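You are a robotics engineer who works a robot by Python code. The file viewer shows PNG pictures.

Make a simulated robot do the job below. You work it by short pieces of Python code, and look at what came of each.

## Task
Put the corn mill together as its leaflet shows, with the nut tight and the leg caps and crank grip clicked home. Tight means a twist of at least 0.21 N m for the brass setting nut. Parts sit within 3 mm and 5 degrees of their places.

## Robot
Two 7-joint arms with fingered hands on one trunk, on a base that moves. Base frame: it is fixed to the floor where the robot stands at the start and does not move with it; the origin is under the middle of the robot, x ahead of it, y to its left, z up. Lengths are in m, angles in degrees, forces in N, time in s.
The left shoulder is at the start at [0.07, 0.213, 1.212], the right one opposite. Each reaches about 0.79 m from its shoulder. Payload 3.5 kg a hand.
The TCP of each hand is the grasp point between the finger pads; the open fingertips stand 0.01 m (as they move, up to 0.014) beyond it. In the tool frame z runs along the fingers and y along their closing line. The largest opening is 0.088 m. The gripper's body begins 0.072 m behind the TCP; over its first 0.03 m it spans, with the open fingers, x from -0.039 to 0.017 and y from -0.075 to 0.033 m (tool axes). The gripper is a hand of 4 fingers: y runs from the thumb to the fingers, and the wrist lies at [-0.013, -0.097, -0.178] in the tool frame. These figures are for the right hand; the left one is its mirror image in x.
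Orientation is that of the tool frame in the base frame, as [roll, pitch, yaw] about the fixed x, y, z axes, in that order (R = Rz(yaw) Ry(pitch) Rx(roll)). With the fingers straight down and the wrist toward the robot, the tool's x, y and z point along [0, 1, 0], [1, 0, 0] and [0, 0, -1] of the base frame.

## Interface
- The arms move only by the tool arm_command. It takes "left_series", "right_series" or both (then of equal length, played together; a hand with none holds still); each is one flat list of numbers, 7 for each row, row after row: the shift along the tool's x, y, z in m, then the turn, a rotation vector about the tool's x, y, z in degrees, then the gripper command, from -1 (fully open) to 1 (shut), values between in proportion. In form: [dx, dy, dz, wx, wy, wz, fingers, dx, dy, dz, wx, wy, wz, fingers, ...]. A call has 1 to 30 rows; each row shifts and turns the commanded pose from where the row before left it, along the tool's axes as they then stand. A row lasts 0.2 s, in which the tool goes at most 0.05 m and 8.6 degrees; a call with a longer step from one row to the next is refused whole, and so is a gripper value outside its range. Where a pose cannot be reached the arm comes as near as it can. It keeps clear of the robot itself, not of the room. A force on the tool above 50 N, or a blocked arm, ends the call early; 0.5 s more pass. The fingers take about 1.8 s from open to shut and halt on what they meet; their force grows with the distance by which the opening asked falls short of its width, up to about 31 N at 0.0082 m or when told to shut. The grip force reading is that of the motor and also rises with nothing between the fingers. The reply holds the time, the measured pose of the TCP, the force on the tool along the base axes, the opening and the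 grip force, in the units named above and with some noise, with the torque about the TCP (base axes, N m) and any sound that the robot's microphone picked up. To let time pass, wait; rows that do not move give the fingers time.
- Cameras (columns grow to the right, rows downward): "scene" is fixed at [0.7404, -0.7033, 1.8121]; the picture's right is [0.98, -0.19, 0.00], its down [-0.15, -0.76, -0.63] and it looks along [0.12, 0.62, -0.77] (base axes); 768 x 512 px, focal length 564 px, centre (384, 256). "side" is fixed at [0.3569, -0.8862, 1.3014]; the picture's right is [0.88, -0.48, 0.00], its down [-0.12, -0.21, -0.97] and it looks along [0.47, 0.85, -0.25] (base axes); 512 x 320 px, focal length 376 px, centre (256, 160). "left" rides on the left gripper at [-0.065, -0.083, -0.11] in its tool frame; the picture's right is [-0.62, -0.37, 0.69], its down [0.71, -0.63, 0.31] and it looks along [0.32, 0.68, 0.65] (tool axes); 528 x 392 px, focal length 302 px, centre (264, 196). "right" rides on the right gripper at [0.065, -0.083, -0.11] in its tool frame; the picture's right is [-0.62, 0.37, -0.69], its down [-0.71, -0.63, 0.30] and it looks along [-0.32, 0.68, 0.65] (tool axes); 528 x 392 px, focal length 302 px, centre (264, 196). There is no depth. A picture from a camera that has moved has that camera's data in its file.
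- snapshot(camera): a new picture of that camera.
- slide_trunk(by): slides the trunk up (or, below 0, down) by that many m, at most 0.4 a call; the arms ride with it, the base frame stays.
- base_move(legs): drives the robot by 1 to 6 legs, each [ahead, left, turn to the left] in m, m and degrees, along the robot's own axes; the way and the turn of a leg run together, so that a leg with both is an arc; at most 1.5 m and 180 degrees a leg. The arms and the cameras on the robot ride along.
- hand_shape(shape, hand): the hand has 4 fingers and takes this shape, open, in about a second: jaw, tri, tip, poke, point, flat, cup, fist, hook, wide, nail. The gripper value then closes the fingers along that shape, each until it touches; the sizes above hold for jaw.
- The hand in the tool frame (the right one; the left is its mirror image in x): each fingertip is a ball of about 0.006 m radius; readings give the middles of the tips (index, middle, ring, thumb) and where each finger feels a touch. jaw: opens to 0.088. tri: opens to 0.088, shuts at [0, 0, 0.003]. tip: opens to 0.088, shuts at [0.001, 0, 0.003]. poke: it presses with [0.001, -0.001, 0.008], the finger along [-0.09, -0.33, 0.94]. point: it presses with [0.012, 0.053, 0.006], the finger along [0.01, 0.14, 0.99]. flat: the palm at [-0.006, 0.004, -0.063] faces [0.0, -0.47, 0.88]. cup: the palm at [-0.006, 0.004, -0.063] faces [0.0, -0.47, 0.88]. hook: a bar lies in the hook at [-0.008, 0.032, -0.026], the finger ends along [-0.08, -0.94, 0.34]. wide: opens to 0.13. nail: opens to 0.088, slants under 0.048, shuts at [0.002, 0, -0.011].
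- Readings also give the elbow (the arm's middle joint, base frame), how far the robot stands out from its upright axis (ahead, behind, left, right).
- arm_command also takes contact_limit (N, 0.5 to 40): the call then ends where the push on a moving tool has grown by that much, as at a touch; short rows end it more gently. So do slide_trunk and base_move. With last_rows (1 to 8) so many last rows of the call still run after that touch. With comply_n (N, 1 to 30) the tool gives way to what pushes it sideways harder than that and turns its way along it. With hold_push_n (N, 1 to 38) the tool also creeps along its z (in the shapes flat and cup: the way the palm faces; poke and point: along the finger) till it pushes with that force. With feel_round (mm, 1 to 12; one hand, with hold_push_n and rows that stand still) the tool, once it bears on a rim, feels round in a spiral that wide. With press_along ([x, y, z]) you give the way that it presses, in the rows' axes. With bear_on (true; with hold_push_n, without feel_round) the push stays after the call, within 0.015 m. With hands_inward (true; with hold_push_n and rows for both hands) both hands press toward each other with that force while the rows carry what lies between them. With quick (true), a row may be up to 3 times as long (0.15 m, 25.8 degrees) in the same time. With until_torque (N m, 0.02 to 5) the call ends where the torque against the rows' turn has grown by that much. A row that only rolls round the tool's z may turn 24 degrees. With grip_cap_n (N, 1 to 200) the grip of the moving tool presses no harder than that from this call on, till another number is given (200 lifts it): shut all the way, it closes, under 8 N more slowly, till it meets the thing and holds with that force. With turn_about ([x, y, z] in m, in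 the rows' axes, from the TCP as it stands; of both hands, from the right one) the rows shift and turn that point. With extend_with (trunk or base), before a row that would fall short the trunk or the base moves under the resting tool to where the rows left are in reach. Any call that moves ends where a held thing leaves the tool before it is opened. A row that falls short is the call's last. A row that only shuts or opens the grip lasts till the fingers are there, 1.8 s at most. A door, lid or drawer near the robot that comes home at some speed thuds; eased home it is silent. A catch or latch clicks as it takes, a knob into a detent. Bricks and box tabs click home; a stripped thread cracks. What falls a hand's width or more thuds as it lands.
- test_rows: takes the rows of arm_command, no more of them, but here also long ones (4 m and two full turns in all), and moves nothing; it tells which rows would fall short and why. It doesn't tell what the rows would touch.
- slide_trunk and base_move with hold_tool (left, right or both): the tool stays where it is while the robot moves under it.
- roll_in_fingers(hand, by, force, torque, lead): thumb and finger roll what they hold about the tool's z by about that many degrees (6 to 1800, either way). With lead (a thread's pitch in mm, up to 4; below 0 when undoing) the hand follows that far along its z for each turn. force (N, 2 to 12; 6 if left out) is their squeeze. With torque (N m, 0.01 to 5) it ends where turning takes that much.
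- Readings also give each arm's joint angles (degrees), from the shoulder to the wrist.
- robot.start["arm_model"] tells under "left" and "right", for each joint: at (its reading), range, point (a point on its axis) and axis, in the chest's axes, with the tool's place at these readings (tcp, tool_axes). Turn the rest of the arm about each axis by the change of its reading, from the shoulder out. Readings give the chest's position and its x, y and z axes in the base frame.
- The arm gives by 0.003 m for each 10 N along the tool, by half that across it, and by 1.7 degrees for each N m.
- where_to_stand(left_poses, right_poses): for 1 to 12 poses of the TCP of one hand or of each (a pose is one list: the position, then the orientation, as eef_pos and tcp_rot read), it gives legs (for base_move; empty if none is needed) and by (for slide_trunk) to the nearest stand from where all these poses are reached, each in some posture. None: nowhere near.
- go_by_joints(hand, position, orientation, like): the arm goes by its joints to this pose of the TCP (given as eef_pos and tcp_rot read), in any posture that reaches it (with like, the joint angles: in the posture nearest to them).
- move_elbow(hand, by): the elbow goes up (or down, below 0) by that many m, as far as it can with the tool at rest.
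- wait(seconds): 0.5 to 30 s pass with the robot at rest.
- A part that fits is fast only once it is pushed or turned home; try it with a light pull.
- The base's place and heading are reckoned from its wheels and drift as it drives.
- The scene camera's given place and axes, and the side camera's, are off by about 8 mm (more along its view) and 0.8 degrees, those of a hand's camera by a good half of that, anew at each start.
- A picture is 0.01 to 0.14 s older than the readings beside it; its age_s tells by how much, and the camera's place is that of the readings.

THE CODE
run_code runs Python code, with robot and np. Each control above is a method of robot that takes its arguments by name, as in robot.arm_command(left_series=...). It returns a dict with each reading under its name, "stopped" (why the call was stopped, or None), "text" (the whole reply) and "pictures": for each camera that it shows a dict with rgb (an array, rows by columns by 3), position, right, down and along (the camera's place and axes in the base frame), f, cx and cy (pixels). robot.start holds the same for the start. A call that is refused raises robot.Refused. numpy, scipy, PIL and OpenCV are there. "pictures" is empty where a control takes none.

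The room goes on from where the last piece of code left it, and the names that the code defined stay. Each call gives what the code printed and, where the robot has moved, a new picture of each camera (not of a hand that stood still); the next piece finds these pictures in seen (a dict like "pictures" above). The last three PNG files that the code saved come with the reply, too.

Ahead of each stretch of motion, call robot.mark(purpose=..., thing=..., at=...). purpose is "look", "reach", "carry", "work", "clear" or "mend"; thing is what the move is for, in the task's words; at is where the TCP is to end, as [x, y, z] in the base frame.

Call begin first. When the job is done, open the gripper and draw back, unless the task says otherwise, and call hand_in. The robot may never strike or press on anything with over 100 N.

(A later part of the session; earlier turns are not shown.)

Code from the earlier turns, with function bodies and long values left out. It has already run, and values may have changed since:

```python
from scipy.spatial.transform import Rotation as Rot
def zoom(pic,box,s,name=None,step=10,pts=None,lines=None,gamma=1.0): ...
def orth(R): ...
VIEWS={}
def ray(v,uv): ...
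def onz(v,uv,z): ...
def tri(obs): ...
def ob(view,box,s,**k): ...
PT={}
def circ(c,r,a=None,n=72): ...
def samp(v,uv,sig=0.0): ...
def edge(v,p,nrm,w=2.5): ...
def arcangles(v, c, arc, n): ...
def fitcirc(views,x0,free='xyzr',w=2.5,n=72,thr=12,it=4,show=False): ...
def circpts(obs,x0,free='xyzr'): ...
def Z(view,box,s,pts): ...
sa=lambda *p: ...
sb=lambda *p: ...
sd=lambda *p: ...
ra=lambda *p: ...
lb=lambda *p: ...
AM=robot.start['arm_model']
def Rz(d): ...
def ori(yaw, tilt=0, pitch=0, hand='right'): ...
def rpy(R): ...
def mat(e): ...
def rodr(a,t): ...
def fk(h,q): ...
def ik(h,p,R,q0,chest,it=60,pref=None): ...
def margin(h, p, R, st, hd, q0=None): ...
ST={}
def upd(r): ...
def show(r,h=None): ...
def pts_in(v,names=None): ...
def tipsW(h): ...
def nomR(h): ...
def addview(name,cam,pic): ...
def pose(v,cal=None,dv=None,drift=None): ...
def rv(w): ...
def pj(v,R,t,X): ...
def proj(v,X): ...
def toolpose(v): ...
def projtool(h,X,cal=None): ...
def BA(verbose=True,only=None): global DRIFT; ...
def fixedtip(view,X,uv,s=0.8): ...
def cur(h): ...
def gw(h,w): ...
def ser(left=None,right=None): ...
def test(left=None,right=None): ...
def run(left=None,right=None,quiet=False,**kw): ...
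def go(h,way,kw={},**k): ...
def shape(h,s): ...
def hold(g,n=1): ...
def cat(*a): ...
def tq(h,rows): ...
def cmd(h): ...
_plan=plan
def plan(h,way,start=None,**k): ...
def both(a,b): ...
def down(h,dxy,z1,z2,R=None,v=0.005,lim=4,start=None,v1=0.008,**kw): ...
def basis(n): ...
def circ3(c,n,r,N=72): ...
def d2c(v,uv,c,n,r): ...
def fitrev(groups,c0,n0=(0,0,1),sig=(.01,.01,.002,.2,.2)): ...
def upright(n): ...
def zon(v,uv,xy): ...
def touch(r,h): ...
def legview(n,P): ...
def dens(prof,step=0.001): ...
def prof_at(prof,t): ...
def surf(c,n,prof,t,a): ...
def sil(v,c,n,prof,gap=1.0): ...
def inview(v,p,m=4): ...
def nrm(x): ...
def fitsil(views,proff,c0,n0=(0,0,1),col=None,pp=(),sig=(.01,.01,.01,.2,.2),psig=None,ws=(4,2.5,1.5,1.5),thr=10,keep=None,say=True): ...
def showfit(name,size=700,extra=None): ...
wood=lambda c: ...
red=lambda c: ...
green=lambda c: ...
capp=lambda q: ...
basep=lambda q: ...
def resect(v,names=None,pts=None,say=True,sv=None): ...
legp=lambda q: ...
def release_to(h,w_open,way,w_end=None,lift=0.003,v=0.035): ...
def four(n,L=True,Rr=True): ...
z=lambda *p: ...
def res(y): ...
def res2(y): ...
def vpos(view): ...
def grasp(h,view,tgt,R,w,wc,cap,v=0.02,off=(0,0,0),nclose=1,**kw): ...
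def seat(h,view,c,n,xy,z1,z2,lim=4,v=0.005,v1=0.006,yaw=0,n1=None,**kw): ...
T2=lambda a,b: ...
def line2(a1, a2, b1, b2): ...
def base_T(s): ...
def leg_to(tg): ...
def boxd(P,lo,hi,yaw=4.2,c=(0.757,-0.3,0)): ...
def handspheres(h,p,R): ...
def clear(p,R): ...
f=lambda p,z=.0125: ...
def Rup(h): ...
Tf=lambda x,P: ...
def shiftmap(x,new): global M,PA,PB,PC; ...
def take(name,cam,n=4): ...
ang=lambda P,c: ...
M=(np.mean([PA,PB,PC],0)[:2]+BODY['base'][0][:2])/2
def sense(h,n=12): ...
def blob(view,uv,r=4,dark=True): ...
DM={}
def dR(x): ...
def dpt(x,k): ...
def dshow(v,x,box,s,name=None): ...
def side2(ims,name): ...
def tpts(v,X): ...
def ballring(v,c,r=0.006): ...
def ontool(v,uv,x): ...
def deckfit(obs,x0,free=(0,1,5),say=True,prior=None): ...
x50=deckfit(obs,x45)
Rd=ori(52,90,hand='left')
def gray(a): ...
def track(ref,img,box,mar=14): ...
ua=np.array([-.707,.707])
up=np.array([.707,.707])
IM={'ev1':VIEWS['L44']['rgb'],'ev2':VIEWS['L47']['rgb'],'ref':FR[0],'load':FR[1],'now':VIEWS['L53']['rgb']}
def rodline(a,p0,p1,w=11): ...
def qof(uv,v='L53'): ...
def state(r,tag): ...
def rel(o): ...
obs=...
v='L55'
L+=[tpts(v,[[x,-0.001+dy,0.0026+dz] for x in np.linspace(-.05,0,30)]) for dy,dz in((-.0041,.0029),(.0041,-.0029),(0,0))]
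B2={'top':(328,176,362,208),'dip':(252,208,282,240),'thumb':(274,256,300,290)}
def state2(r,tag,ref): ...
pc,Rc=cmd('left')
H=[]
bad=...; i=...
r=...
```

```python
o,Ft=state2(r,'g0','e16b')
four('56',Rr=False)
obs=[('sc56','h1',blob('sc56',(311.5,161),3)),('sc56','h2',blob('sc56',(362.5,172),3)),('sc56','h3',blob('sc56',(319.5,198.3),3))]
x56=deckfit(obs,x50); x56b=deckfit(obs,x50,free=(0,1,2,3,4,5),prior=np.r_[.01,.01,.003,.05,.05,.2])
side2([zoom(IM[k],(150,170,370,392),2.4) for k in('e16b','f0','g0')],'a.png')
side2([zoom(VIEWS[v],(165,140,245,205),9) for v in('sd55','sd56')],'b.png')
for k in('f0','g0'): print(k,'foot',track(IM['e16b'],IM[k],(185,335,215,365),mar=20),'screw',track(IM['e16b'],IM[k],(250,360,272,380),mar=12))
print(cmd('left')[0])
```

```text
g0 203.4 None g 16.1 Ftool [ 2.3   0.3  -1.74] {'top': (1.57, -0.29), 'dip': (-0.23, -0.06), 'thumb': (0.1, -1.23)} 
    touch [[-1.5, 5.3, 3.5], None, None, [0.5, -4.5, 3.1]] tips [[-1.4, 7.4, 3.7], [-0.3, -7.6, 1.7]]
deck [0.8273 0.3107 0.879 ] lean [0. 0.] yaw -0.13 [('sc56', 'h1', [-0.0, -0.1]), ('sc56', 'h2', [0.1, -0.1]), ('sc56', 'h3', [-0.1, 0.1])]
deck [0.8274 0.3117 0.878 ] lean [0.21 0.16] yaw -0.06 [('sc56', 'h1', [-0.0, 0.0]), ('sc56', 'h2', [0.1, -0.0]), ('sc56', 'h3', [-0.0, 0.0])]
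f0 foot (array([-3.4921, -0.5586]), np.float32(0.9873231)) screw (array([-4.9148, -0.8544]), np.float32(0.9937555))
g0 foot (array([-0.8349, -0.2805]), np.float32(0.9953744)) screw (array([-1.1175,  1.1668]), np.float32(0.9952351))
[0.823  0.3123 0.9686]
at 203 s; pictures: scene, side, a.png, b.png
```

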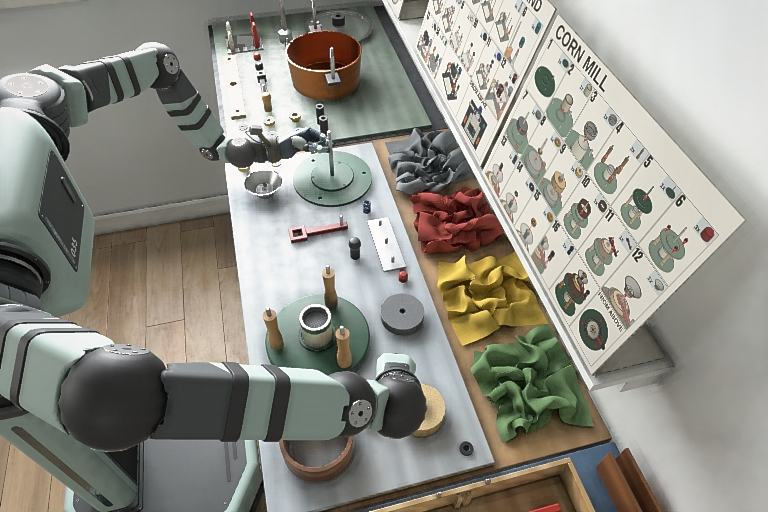

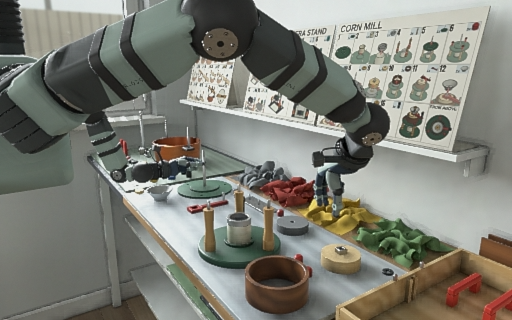

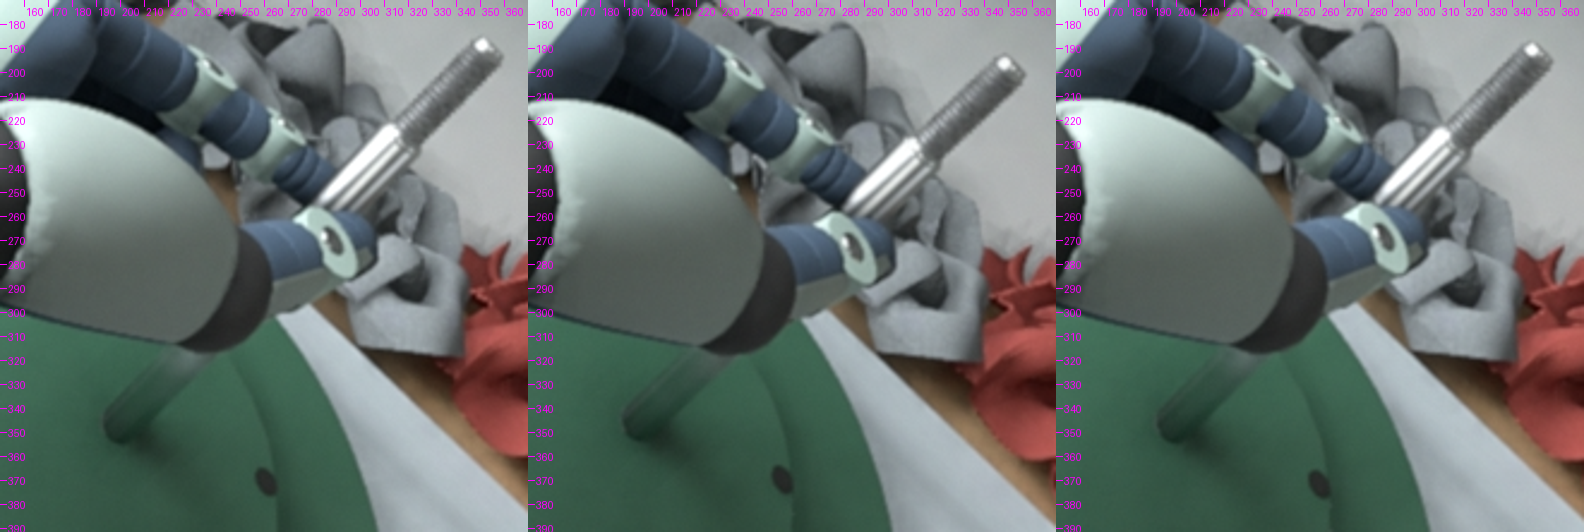

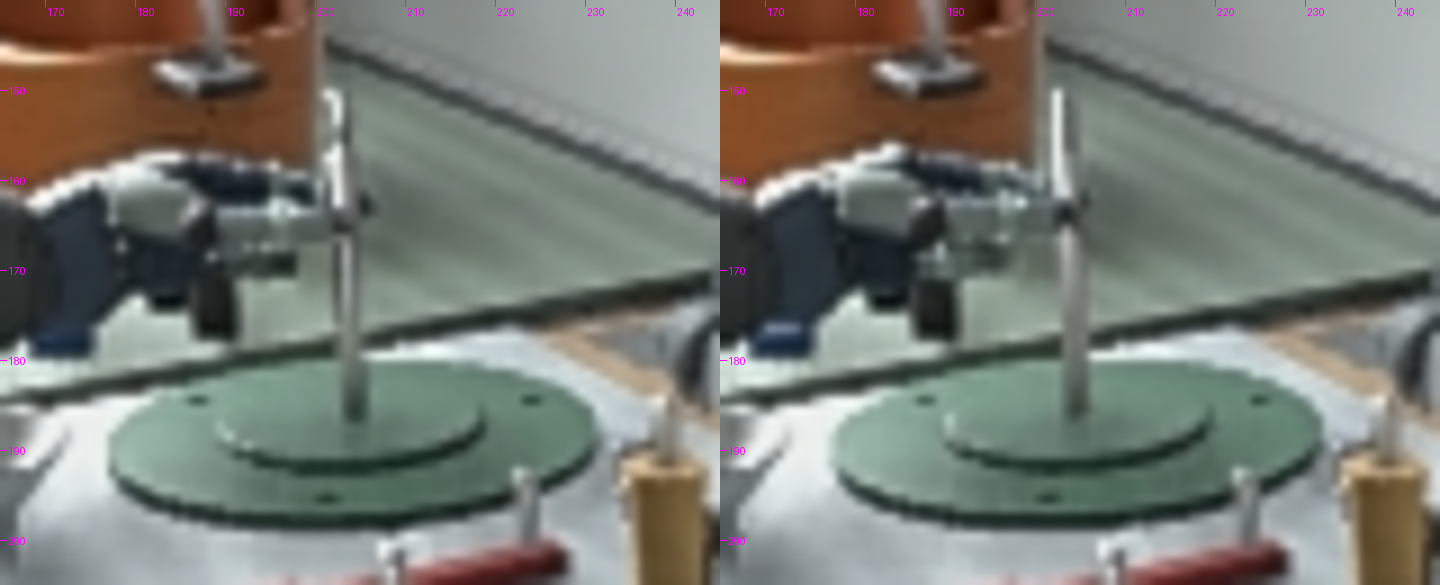

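```python
pc,Rc=cmd('left'); tg=np.array([0.8228,0.3122,0.968])+[0.0019,0.0005,0]+Rd[:,2]*0.0007
robot.mark(purpose='mend',thing='deck plate',at=tg.tolist())
g=gw('left',0.015); rows=cat(hold(g,1),_plan('left',[(tg,Rd)],start=(pc,Rc),n=2,ease=False),hold(g,1)); rows[:,6]=g
r=run(left=rows,quiet=True); o,Ft=state2(r,'h0','t0')
if abs(o['top'][1]+0.4)<0.6:
    r=run(left=hold(1.0,4),grip_cap_n=18,quiet=True); o,Ft=state2(r,'h1','e16b')
side2([zoom(IM[k],(210,170,370,300),3.2) for k in('e16b','h0','h1') if k in IM],'a.png')
```

```text
h0 205.4 None g 0.0 Ftool [-1.3  -0.32  0.25] {'top': (1.0, -1.08), 'dip': (0.08, 0.49), 'thumb': (-0.26, -0.97)} 
    touch [] tips [[0.5, 13.5, 4.4], [-0.4, -13.6, 2.4]]
at 205 s; pictures: scene, left, side, a.png
```

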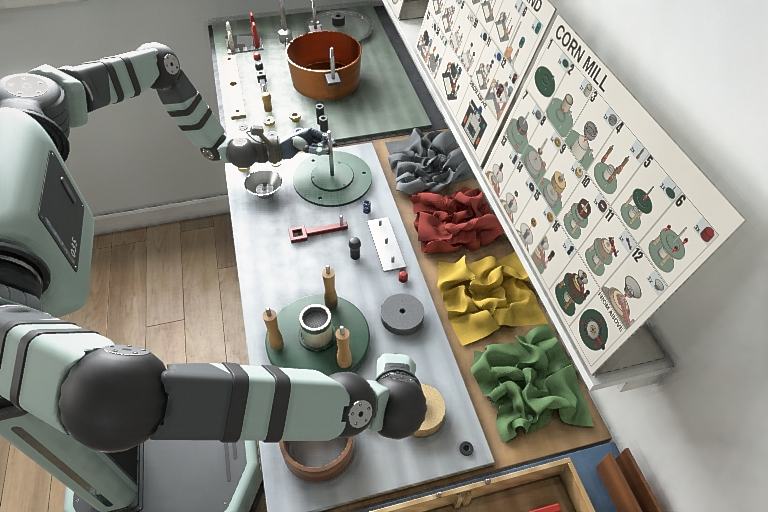

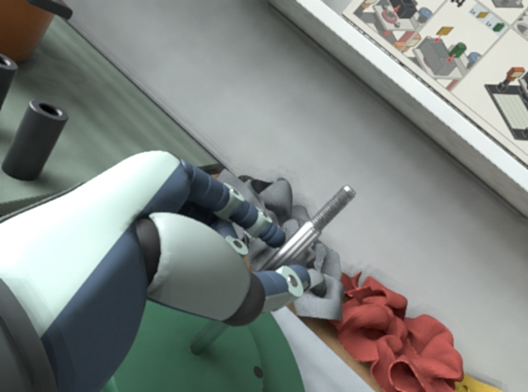

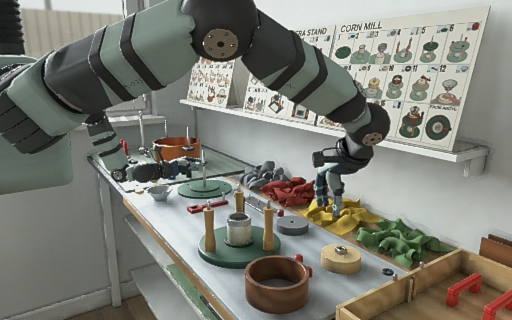

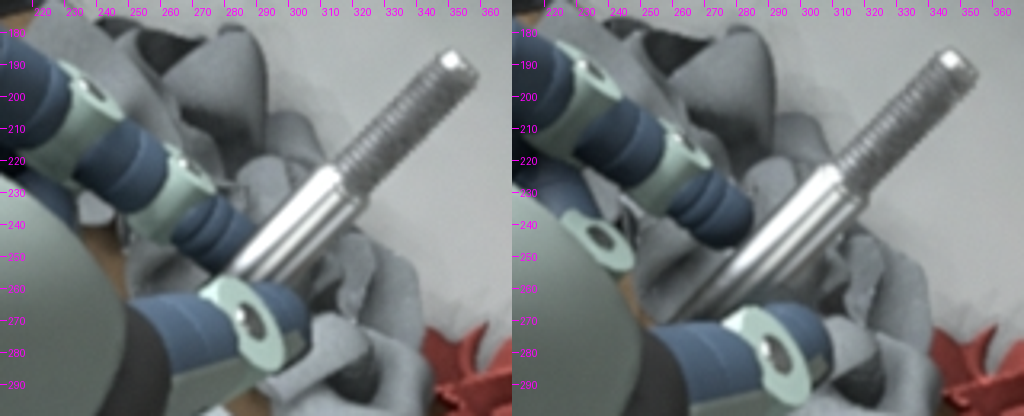

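```python
r=run(left=hold(1.0,4),grip_cap_n=18,quiet=True); o,Ft=state2(r,'h1','e16b')
print('rel',o['top'][1]-.5*(o['dip'][1]+o['thumb'][1]))
if abs(Ft[2])<1.6:
    pc,Rc=cmd('left'); robot.mark(purpose='carry',thing='deck plate',at=(pc+[0,0,.012]).tolist())
    r=run(left=_plan('left',[(pc+[0,0,.012],Rc)],start=(pc,Rc),n=6),quiet=True); H=[]; bad=False
    for i in range(6):
        o,Ft=state2(r,'i%d'%i,'h1'); ft=track(IM['h1'],IM['i%d'%i],(183,335,213,365),mar=20)[0]; H.append((*o['top'],ft@up*.6)); print('    foot',np.round(ft,2))
        mid=lambda h:0.65*h[1]+0.35*h[2]
        if abs(mid(H[-1]))>1.8 or H[-1][0]>8 or r['stopped'] or (i>0 and abs(mid(H[-1])-mid(H[-2]))>.5): bad=True; break
        if i<5: r=upd(robot.wait(seconds=0.5))
    if bad:
        p2,R2=cmd('left'); dz=max(0.001,0.014-H[-1][0]*1e-3); robot.mark(purpose='mend',thing='deck plate',at=(p2-[0,0,dz]).tolist())
        r=run(left=_plan('left',[(p2-[0,0,dz],R2)],start=(p2,R2),n=2,ease=False)); touch(r,'left'); print('SET DOWN')
    side2([zoom(IM[k],(210,170,370,300),3.2) for k in('h1','i0','i%d'%i)],'a.png')
```

```text
h1 207.3 None g 17.8 Ftool [-0.23  0.15  2.37] {'top': (3.81, -10.91), 'dip': (0.67, 3.1), 'thumb': (0.6, -4.64)} 
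    touch [[-2.5, 5.7, -10.9], None, None, None] tips [[-2.6, -0.1, 1.0], [2.0, -4.0, 1.2]]
rel -10.14
at 207 s; pictures: scene, left, side
```

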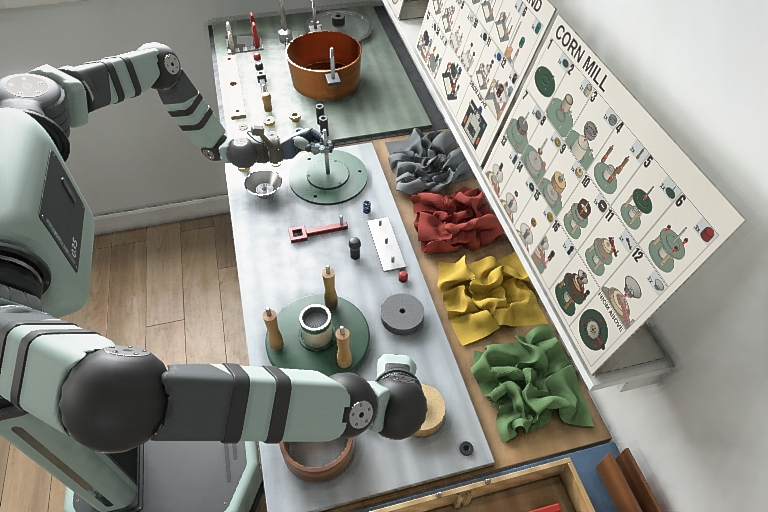

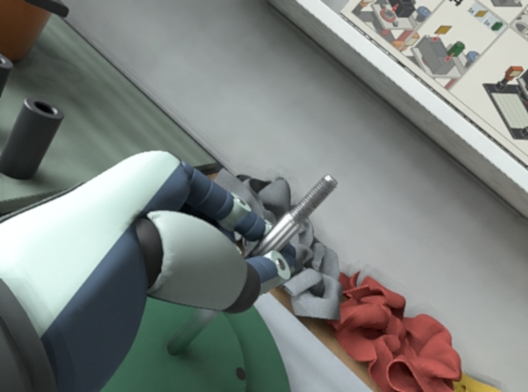

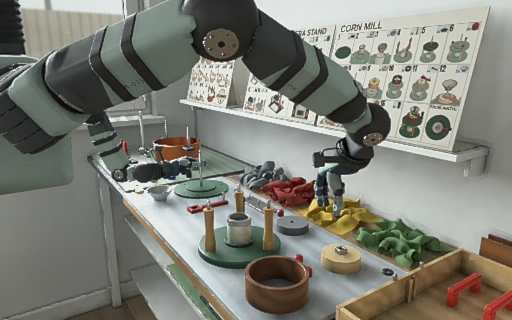

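```python
four('57',Rr=False)
obs=[('sc57',k,blob('sc57',proj('sc57',dpt(x56,k))+(-3.6,-2.0),3)) for k in('h1','h2','h3')]
x57=deckfit(obs,x56)
def Jori(face,al,roll=0):
    f=np.array([np.cos(np.radians(face)),np.sin(np.radians(face)),0]); upv=np.array([0,0,1.]); a=np.radians(al)
    n=np.cos(a)*f+np.sin(a)*upv; u=-np.cos(a)*upv+np.sin(a)*f
    y=.882*u-.471*n; z=.471*u+.882*n; R=orth(np.stack([np.cross(y,z),y,z],1)); return Rot.from_rotvec(f*np.radians(roll)).as_matrix()@R
TIPR=np.array([-0.008,0.031,-0.010])
st=np.array(ST['chest position']); qr=np.array(ST['right_joint angles']); print(AM['right']['range'])
seeds=[qr,np.array([90,30,20,60,40,40,60.]),np.array([90,30,20,60,-40,40,-60.]),np.array([90,20,0,60,30,-60,100.]),np.array([60,20,0,60,0,60,-100.])]
for face in (40,63,90,120):
  for al in (15,30,45):
    R=Jori(face,al); f=np.array([np.cos(np.radians(face)),np.sin(np.radians(face)),0]); o=[]
    for c in (np.r_[x57[:2],0.905],np.r_[x57[:2],1.02],np.r_[M,1.0]):
        p=c-f*0.068-R@TIPR; best=max((margin('right',p,R,st,3.0,s) for s in seeds),key=lambda t:t[0]); o.append((round(float(best[0])),np.round(best[1]).astype(int).tolist()))
    print(face,al,o)
zoom(VIEWS['sc57'],(220,110,440,300),6,'a.png')
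```

```text
deck [0.8178 0.3183 0.879 ] lean [0. 0.] yaw -0.52 [('sc57', 'h1', [-0.1, -0.1]), ('sc57', 'h2', [0.0, 0.2]), ('sc57', 'h3', [0.1, -0.0])]
[[-66.0, 170.0], [-23.0, 147.0], [-147.0, 147.0], [2.0, 144.0], [-84.0, 84.0], [-115.0, 115.0], [-172.0, 172.0]]
40 15 [(-1, [109, -20, 53, 81, 26, 7, -169]), (-1, [129, -20, 45, 90, 6, 5, -169]), (-1, [136, -20, 19, 141, 17, 50, -169])]
40 30 [(-1, [112, -20, 43, 95, 13, 32, -169]), (-1, [127, -20, 50, 95, 19, 22, -169]), (-1, [107, -20, -4, 141, 81, 112, -102])]
40 45 [(-1, [107, -20, 47, 98, 26, 49, -169]), (6, [64, -17, 87, 68, -3, 51, 75]), (4, [103, 40, -4, 140, -78, 25, 55])]
code8:31: RuntimeWarning: divide by zero encountered in scalar divide
  dq=np.degrees(dq); dq*=min(1,20/abs(dq).max()); q=np.clip(q+dq,lo,hi)
63 15 [(-1, [68, -20, 6, 5, -51, -39, -169]), (-1, [82, -20, -5, 5, -61, -30, -169]), (17, [57, 67, 124, 127, 60, 4, 82])]
63 30 [(6, [61, -17, 94, 44, 21, 13, 66]), (10, [77, -13, 95, 60, 33, 18, 85]), (19, [125, 17, -24, 125, -65, 3, 90])]
63 45 [(10, [53, -13, 91, 47, 1, 6, 58]), (17, [69, -6, 91, 69, 10, 19, 74]), (23, [118, 43, -9, 121, -58, -6, 77])]
90 15 [(-1, [82, -20, 50, 38, 12, -31, 96]), (-1, [93, -20, 66, 37, 31, -36, 87]), (40, [103, 59, 66, 104, 44, -29, 57])]
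90 30 [(-1, [68, -20, 49, 5, 0, -45, 93]), (-1, [88, -20, 60, 32, 9, -36, 94]), (45, [85, 65, 82, 99, 39, -37, 49])]
90 45 [(-1, [66, -14, 70, 25, 0, -36, 75]), (4, [77, -19, 71, 25, 3, -40, 83]), (51, [107, 53, 23, 93, -32, -49, 78])]
120 15 [(-1, [81, -20, 52, 29, 15, -51, 70]), (-1, [94, -20, 54, 32, 13, -57, 79]), (52, [111, 31, 40, 75, 32, -63, 35])]
120 30 [(-1, [73, -20, 51, 5, 0, -64, 79]), (-1, [83, -20, 54, 5, 0, -72, 86]), (37, [103, 32, 31, 65, -15, -78, 66])]
120 45 [(-1, [73, -12, 65, 25, 0, -57, 73]), (-1, [82, -12, 68, 25, 0, -63, 81]), (23, [87, 34, 52, 52, 0, -92, 55])]
at 207 s; pictures: a.png
```

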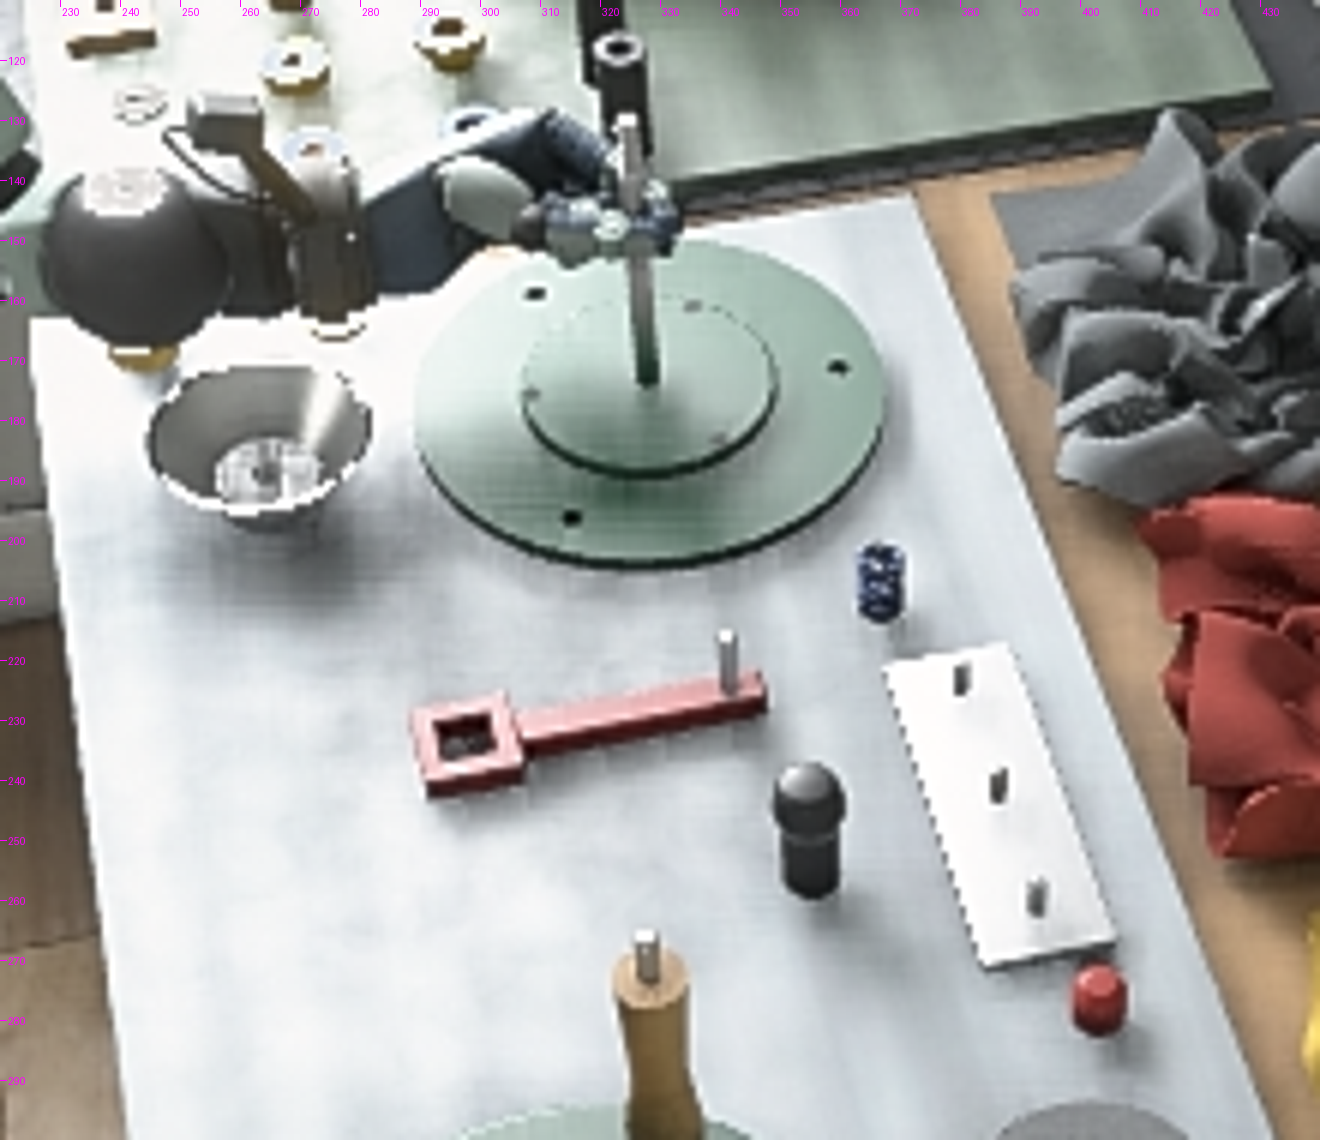

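```python
print(list(VIEWS)[:200])
scs=[k for k in VIEWS if VIEWS[k]['cam']=='scene']
ims=[zoom(VIEWS[k],(0,200,330,512),2.4,step=20) for k in (scs[0],'sc57')]
side2(ims,'a.png')
sds=[k for k in VIEWS if VIEWS[k]['cam']=='side']
side2([zoom(VIEWS[k],(0,120,300,320),2.6,step=20,gamma=0.7) for k in (sds[0],'sd57')],'b.png')
```

```text
['scene0', 'side0', 'left0', 'right0', 'L1', 'R1', 'sc1', 'sd1', 'L2', 'R2', 'sc2', 'sd2', 'L3', 'L4', 'sd4', 'sc4', 'L5', 'sd5', 'L6', 'sd6', 'L7', 'sd7', 'L8', 'R8', 'R9', 'sd9', 'R10', 'sd10', 'sc10', 'R11', 'sd11', 'R12', 'L12', 'sc12', 'sd12', 'L13', 'L14', 'R14', 'sd14', 'sc14', 'L15', 'R15', 'sd15', 'sc15', 'R16', 'L16', 'sd16', 'L17', 'R17', 'sd17', 'sc17', 'L18', 'sd18', 'sc18', 'L19', 'sd19', 'sc19', 'L20', 'R20', 'sd20', 'sc20', 'L21', 'L22', 'L23', 'R23', 'sd23', 'sc23', 'L24', 'R24', 'sd24', 'sc24', 'L25', 'R25', 'sd25', 'sc25', 'L26', 'R26', 'sd26', 'sc26', 'L27', 'R27', 'sd27', 'sc27', 'L28', 'R28', 'sd28', 'sc28', 'L29', 'R29', 'sd29', 'sc29', 'L30', 'R30', 'L31', 'L32', 'L33', 'L34', 'L35', 'L36', 'L37', 'R37', 'sd37', 'sc37', 'L38', 'R38', 'sd38', 'sc38', 'L39', 'sd39', 'sc39', 'L40', 'sd40', 'sc40', 'L41', 'R41', 'sd41', 'sc41', 'L42', 'L43', 'L44', 'R44', 'sd44', 'sc44', 'L45', 'sd45', 'sc45', 'L46', 'sd46', 'sc46', 'L47', 'sd47', 'sc47', 'L48', 'sd48', 'sc48', 'L49', 'sd49', 'sc49', 'L50', 'sd50', 'sc50', 'L51', 'sd51', 'sc51', 'L52', 'sd52', 'sc52', 'L53', 'L54', 'sd54', 'sc54', 'L55', 'sd55', 'sc55', 'L56', 'sd56', 'sc56', 'L57', 'sd57', 'sc57']
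at 207 s; pictures: a.png, b.png
```

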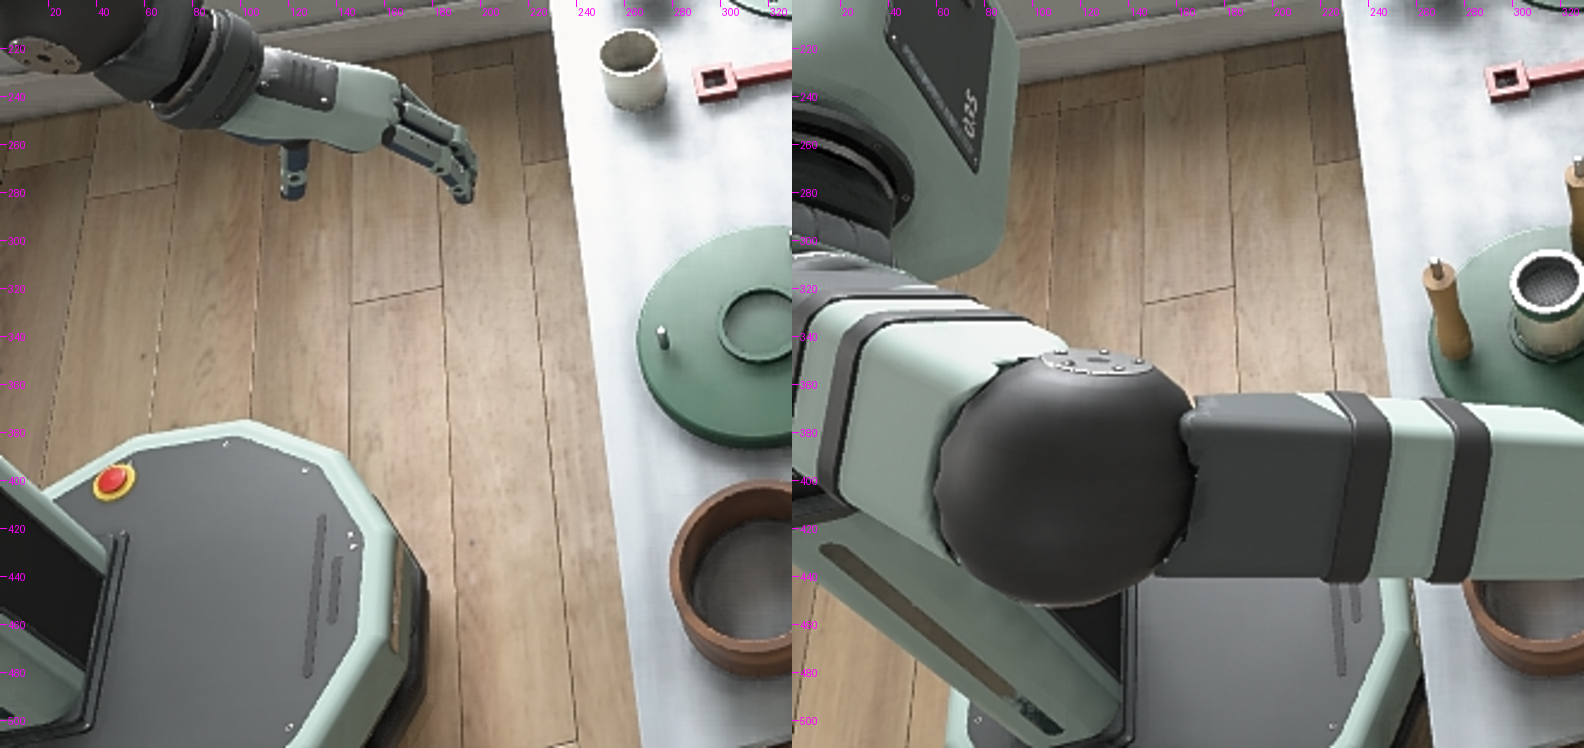

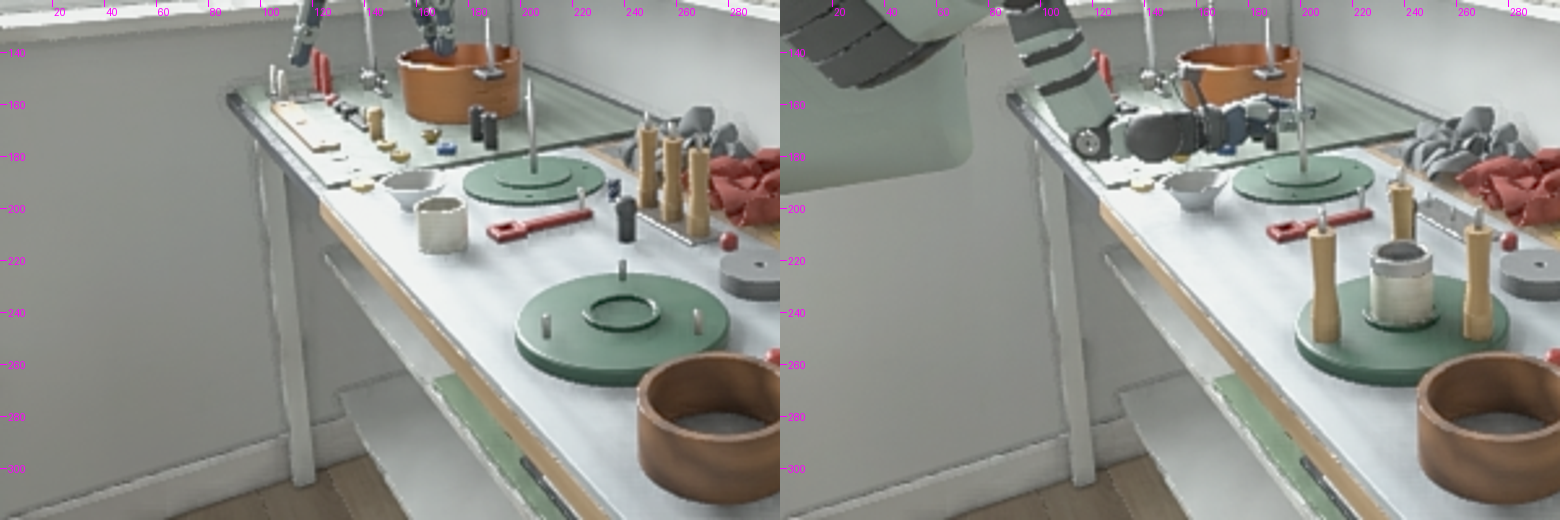

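```python
print('mat edge',onz('sc57',(226,163),.871),onz('sc57',(372.5,142.7),.871))
RD=0.0975; ZM=0.871
def dirv(a): return np.array([np.cos(np.radians(a)),np.sin(np.radians(a)),0.])
def rotabout(pose_,c,Q): return (c+Q@(pose_[0]-c),Q@pose_[1])
RODL=np.array([0,0.014,-0.046])      # rod in the left hook
TIPR=np.array([-0.008,0.0287,-0.0123]) # between index and ring tips of the right hook
def carry(c,face,al=35,lyaw=-38,ov=0.037):
    """c: centre of the plate's underside. Poses of both hands."""
    RL=ori(face+lyaw,90,hand='left'); pL=c+[0,0,0.131]-RL@RODL
    RR_=Jori(face,al); pR=c-dirv(face)*(RD-ov)-[0,0,0.005]-RR_@TIPR
    return (pL,RL),(pR,RR_)
def seq(face,th=26,al=35):
    c=np.r_[x57[:2],ZM]; f=dirv(face); L0,_=carry(c,face,al); piv=c+f*RD; ax=np.cross([0,0,1.],f); Q=Rot.from_rotvec(ax*np.radians(th)).as_matrix()
    L1=rotabout(L0,piv,Q); sup=piv+Q@(-f*(2*RD-0.034)); c2=sup+f*(RD-0.037)
    L2,R2=carry(c2,face,al); L3,R3=carry(np.r_[c2[:2],1.062],face,al); R1=(R2[0]-f*0.06+[0,0,.02],R2[1])
    f2=face-56.9; L4,R4=carry(np.r_[M,1.062],f2,al); L5,R5=carry(np.r_[M,0.987],f2,al); R6=(R5[0]-dirv(f2)*0.07,R5[1])
    return [L0,L1,L2,L3],[R1,R2,R3],[L4,L5],[R4,R5,R6]
def mg(h,poses,S,dz=0):
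    stc=np.array([S[0]+0.003,S[1],1.243+dz]); o=[]
    sd=[np.array(ST['left_joint angles'])] if h=='left' else [np.array([100,50,50,95,20,-30,65.]),np.array([110,45,0,110,-45,-20,75.])]
    for p,R in poses: o.append(int(max(margin(h,p,R,stc,S[2],s)[0] for s in sd)))
    return o
import warnings; warnings.filterwarnings('ignore')
for face in (105,118):
    a,b,c_,d=seq(face)
    for S in ((0.30,0.06,28),(0.30,0.12,25),(0.30,0.18,20),(0.30,0.22,10),(0.29,0.12,15)):
        print(face,'pick',S,mg('left',a,S),mg('right',b,S))
    for S in ((0.263,-0.061,3),(0.24,-0.061,3),(0.24,-0.03,-8),(0.22,0.0,-15),(0.25,0.1,-28)):
        print(face,'mill',S,mg('left',c_,S),mg('right',d,S))
```

```text
mat edge [0.5734 0.4182 0.871 ] [0.9492 0.4295 0.871 ]
105 pick (0.3, 0.06, 28) [34, 40, 36, 37] [63, 62, 56]
105 pick (0.3, 0.12, 25) [27, 33, 29, 36] [61, 64, 53]
105 pick (0.3, 0.18, 20) [21, 27, 22, 25] [63, 64, 53]
105 pick (0.3, 0.22, 10) [19, 20, 18, 7] [60, 55, 61]
105 pick (0.29, 0.12, 15) [26, 27, 25, 29] [56, 48, 54]
105 mill (0.263, -0.061, 3) [24, 30] [-1, 10, 4]
105 mill (0.24, -0.061, 3) [28, 34] [7, 15, 8]
105 mill (0.24, -0.03, -8) [23, 29] [17, 24, 18]
105 mill (0.22, 0.0, -15) [24, 30] [29, 35, 29]
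105 mill (0.25, 0.1, -28) [26, 31] [43, 49, 46]
118 pick (0.3, 0.06, 28) [21, 26, 27, 30] [55, 51, 58]
118 pick (0.3, 0.12, 25) [15, 23, 16, 20] [53, 56, 61]
118 pick (0.3, 0.18, 20) [9, 16, 9, 3] [46, 56, 55]
118 pick (0.3, 0.22, 10) [8, 15, 7, -1] [35, 42, 47]
118 pick (0.29, 0.12, 15) [19, 17, 16, 15] [31, 34, 42]
118 mill (0.263, -0.061, 3) [25, 30] [13, 20, 18]
118 mill (0.24, -0.061, 3) [28, 34] [18, 25, 22]
118 mill (0.24, -0.03, -8) [24, 30] [29, 35, 33]
118 mill (0.22, 0.0, -15) [27, 31] [42, 47, 45]
118 mill (0.25, 0.1, -28) [23, 21] [58, 61, 65]
at 207 s; pictures: none, as the robot has not moved
```

```python
FACE=112
RL=ori(FACE-50,90,hand='left'); rod=np.r_[x57[:2],1.004]; pre=rod-RL@np.array([0,-0.002,0.034])
robot.mark(purpose='mend',thing='deck plate',at=pre.tolist())
pc,Rc=cmd('left'); g=gw('left',0.034)
rows=cat(hold(g,1),_plan('left',[(pc-Rc[:,2]*0.025+[0,0,.012],Rc),(pre,RL)],start=(pc,Rc),v=0.014,wv=5)); rows[:,6]=g
r=run(left=rows,grip_cap_n=200)
shape('left','hook')
S1=(0.295,0.05,28); leg=leg_to(S1); print(leg)
Qb=Rz(S1[2]-ST['robot x, y, heading'][2]); pr=np.r_[S1[:2],0]+Qb@(np.array(ST['right_eef_pos'])-np.r_[ST['robot x, y, heading'][:2],0]); print('right goes to',pr)
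robot.mark(purpose='mend',thing='deck plate',at=pr.tolist())
r=upd(robot.base_move(legs=[leg],hold_tool='left')); show(r); print(r['robot x, y, heading'],r['chest position'])
four('58')
```

```text
t 211.0 stopped None
  > left joints allow a turn about the tool's z of: [80.0, -270.0]
  left [0.7894, 0.3352, 1.0044] [-110.7, 89.7, -139.0] F [0.2, 0.0, 0.2] T [-0.04, 0.0, -0.03] w 0.0359 g 0.0 q [75.4, 63.8, 37.4, 98.2, -74.5, 33.7, -16.5] el [0.4433, 0.4217, 1.1841]
   cam-tcp [0.7901 0.3356 1.0043] [-110.     89.8  -138.26]
left hook 0.0402 [[-0.0063, 0.0288, -0.0117], [0.009, 0.0345, -0.0068], [0.024, 0.0293, -0.0104], [-0.0419, 0.0422, -0.0363]]
[0.060595434635988474, 0.09895360169893327, 24.9]
right goes to [0.9272 0.0265 1.0313]
t 217.0 stopped None
  left [0.7911, 0.3324, 1.004] [-110.7, 89.7, -139.0] F [0.7, 0.0, 0.1] T [-0.03, 0.05, -0.02] w 0.0399 g 0.1 q [71.0, 24.4, 47.7, 94.5, -71.4, 44.7, -29.8] el [0.437, 0.4819, 1.1368]
  right [0.9267, 0.0229, 1.0319] [179.8, 0.2, -170.6] F [0.1, 0.4, 0.4] T [-0.04, 0.01, 0.02] w 0.0447 g 0.1 q [125.9, 43.0, 17.6, 76.4, 2.8, -51.9, -99.1] el [0.7177, -0.186, 1.3516]
[0.295, 0.0567, 27.2] [0.2982, 0.0541, 1.2451]
at 217 s; pictures: scene, right, left, side
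```

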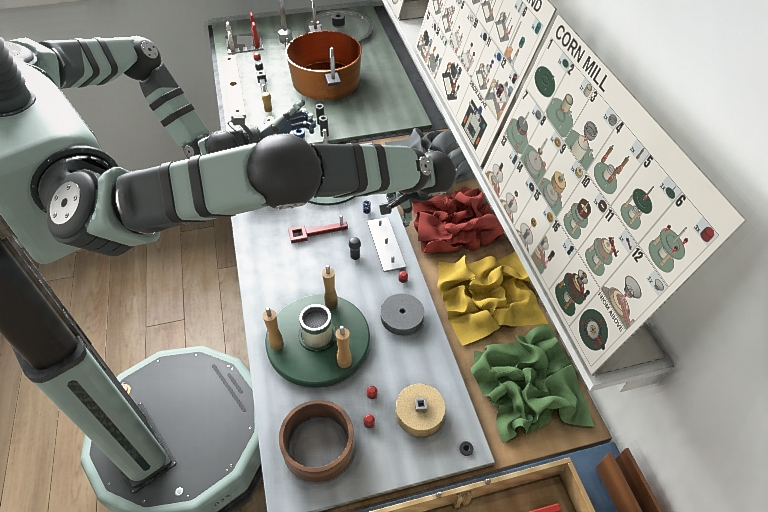

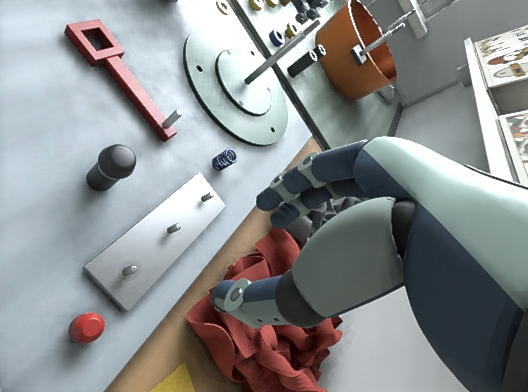

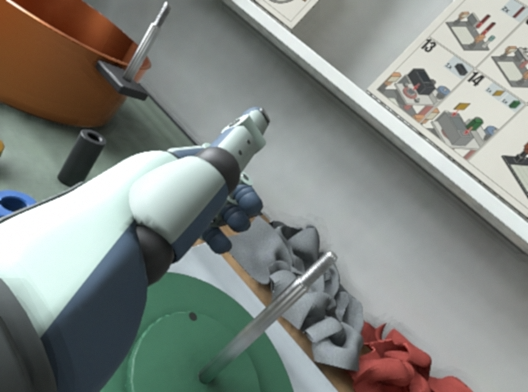

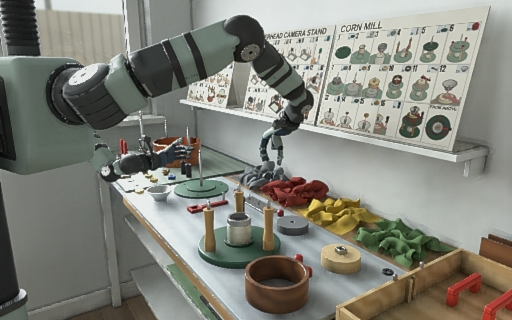

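```python
P58={k:dpt(x57,k) for k in DM}; P58.update({k:PT[k] for k in('ckA','ckB','ckC','ckD','cpin','grip','cap1','spring','wash')})
side2([zoom(VIEWS['R58'],(40,0,330,200),3.3,pts=[proj('R58',p) for p in P58.values()],step=20),dshow('L58',x57,(120,230,360,392),2.6)],'a.png')
```

```text
at 217 s; pictures: a.png
```

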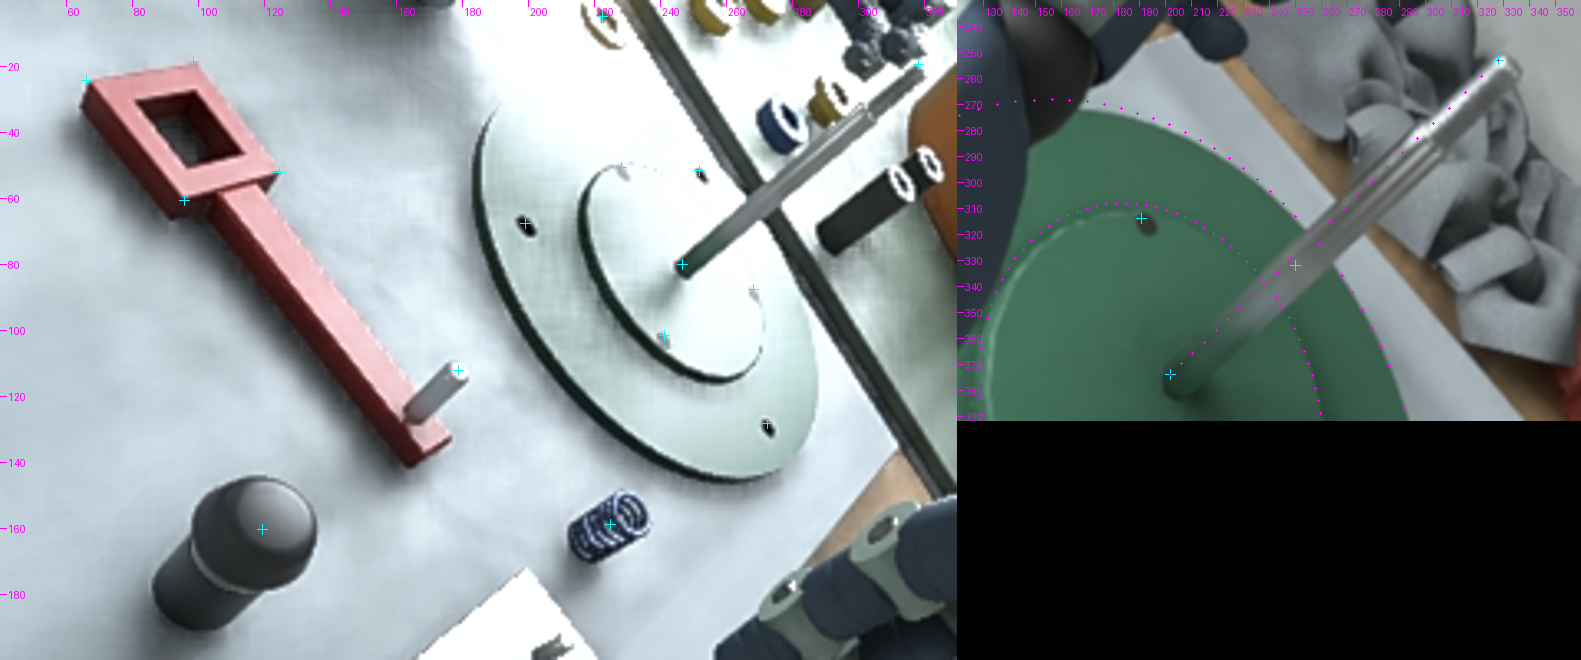

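```python
obs=[('R58',k,blob('R58',proj('R58',dpt(x57,k))+(0.5,1),4)) for k in('h1','h2','h3')]+[('L58','s2',blob('L58',(193,316.3),7)),('L58','sp',(330.5,256.3))]
x58=deckfit(obs,x57); print(x58[:2]-x57[:2])
def seq2(xd,face,th=26,al=35):
    c=np.r_[xd[:2],ZM]; f=dirv(face); L0,_=carry(c,face,al,lyaw=-50); piv=c+f*RD; ax=np.cross([0,0,1.],f); Q=Rot.from_rotvec(ax*np.radians(th)).as_matrix()
    L1=rotabout(L0,piv,Q); sup=piv+Q@(-f*(2*RD-0.034)); c2=sup+f*(RD-0.037)
    L2,R2=carry(c2,face,al,lyaw=-50)
    return dict(L0=L0,L1=L1,L2=L2,R2=R2,piv=piv,ax=ax,sup=sup,c2=c2)
SQ=seq2(x58,FACE); f=dirv(FACE)
Rpre=(SQ['R2'][0]-f*0.10+[0,0,0.07],SQ['R2'][1]); print(Rpre[0],rpy(Rpre[1]),SQ['R2'][0],SQ['sup'])
stc=np.array(ST['chest position']); hd=ST['robot x, y, heading'][2]
q0=np.array(ST['right_joint angles'])
def world_fk(h,q):
    t,Rc,pts,ax=fk(h,q); return stc+Rz(hd)@t,Rz(hd)@Rc,stc+np.array(pts)@Rz(hd).T
for s in ([100,50,50,95,20,-30,65.],[115,45,10,100,-35,-30,80.]):
    q1=ik('right',Rz(hd).T@(Rpre[0]-stc),Rz(hd).T@Rpre[1],np.array(s),np.zeros(3))[0]; print('q1',np.round(q1))
    for u in np.linspace(0,1,7):
        p,R,pts=world_fk('right',q0+u*(q1-q0)); print('  ',np.round(p,3),'cam',np.round(p+R@[.065,-.083,-.11],3),'elbow',np.round(pts[3],2),'wrist',np.round(pts[5],2))
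```

```text
deck [0.8189 0.3164 0.879 ] lean [0. 0.] yaw -0.75 [('R58', 'h1', [-0.7, -0.6]), ('R58', 'h2', [-0.5, -0.2]), ('R58', 'h3', [-0.8, -0.2]), ('L58', 's2', [0.4, -1.0]), ('L58', 'sp', [0.8, -0.7])]
[ 0.0012 -0.0019]
[0.8782 0.191  1.0365] [-83.1028   0.      22.    ] [0.8408 0.2837 0.9665] [0.8366 0.2726 0.9416]
q1 [ 93.  44.  59.  71.  10. -54.  66.]
   [0.925 0.018 1.035] cam [ 0.874 -0.075  1.144] elbow [ 0.72 -0.19  1.35] wrist [ 0.95 -0.08  1.21]
   [0.901 0.051 1.029] cam [ 0.86  -0.024  1.155] elbow [ 0.73 -0.18  1.34] wrist [ 0.95 -0.06  1.19]
   [0.881 0.086 1.03 ] cam [0.865 0.024 1.168] elbow [ 0.73 -0.18  1.32] wrist [ 0.95 -0.04  1.18]
   [0.869 0.119 1.034] cam [0.888 0.064 1.175] elbow [ 0.74 -0.17  1.3 ] wrist [ 0.95 -0.02  1.16]
   [0.866 0.149 1.039] cam [0.922 0.092 1.168] elbow [ 0.74 -0.17  1.28] wrist [ 0.94 -0.01  1.14]
   [0.87  0.174 1.041] cam [0.957 0.105 1.145] elbow [ 0.74 -0.17  1.26] wrist [0.94 0.   1.13]
   [0.878 0.191 1.037] cam [0.983 0.105 1.106] elbow [ 0.74 -0.17  1.24] wrist [0.94 0.01 1.11]
q1 [101.  36.  28.  67. -36. -51.  97.]
   [0.925 0.018 1.035] cam [ 0.874 -0.075  1.144] elbow [ 0.72 -0.19  1.35] wrist [ 0.95 -0.08  1.21]
   [0.908 0.048 1.032] cam [ 0.864 -0.027  1.157] elbow [ 0.73 -0.18  1.34] wrist [ 0.95 -0.06  1.2 ]
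   [0.893 0.081 1.033] cam [0.872 0.02  1.171] elbow [ 0.73 -0.17  1.33] wrist [ 0.95 -0.04  1.18]
   [0.883 0.115 1.038] cam [0.897 0.058 1.179] elbow [ 0.74 -0.16  1.31] wrist [ 0.95 -0.03  1.16]
   [0.878 0.145 1.042] cam [0.93  0.085 1.172] elbow [ 0.74 -0.15  1.3 ] wrist [ 0.95 -0.01  1.15]
   [0.878 0.171 1.042] cam [0.963 0.1   1.147] elbow [ 0.75 -0.14  1.28] wrist [ 0.94 -0.    1.13]
   [0.878 0.191 1.037] cam [0.983 0.105 1.106] elbow [ 0.75 -0.14  1.27] wrist [0.94 0.01 1.11]
at 217 s; pictures: none, as the robot has not moved
```

```python
robot.mark(purpose='reach',thing='deck plate',at=Rpre[0].tolist())
shape('right','hook')
r=upd(robot.go_by_joints(hand='right',position=Rpre[0].tolist(),orientation=rpy(Rpre[1]).tolist(),like=[93,44,59,71,10,-54,66])); show(r,'right')
RL=SQ['L0'][1]; rod=np.r_[x58[:2],1.003]
way=[(rod-RL@np.array([0,y,z]),RL) for y,z in((0.0,-0.010),(0.007,-0.033),(0.013,-0.044))]
robot.mark(purpose='reach',thing='deck plate',at=way[-1][0].tolist())
r=run(left=plan('left',way,v=0.014),contact_limit=3); touch(r,'left')
four('59')
side2([dshow('R59',x58,(0,0,528,392),1.6),dshow('L59',x58,(60,100,360,392),2.15)],'a.png')
```

```text
right hook 0.0401 [[0.0071, 0.0299, -0.0137], [-0.0094, 0.0345, -0.006], [-0.024, 0.0277, -0.0122], [0.0406, 0.0418, -0.0367]]
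t 222.3 stopped None
  right [0.879, 0.1909, 1.0372] [-83.1, 0.2, 22.0] F [0.1, 0.2, -0.1] T [-0.01, 0.03, -0.01] w 0.04 g 0.0 q [93.0, 45.2, 60.5, 71.1, 11.8, -53.6, 64.7] el [0.7437, -0.1691, 1.2459]
t 226.5 stopped None
  > left joints allow a turn about the tool's z of: [50.0, -270.0]
  left [0.8521, 0.2849, 1.0015] [-121.2, 89.8, -149.5] F [-0.7, -0.4, -0.4] T [0.0, -0.01, 0.0] w 0.0399 g 0.1 q [69.2, 13.0, 53.2, 80.3, -59.8, 48.2, -20.8] el [0.473, 0.4327, 1.1274]
   cam-tcp [0.8517 0.2843 0.9997] [-138.62   89.88 -166.87]
[[-0.0063, 0.0278, -0.0142], [0.009, 0.0318, -0.0091], [0.0241, 0.0256, -0.013], [-0.0412, 0.0399, -0.0355]] []
at 227 s; pictures: scene, right, left, side, a.png
```

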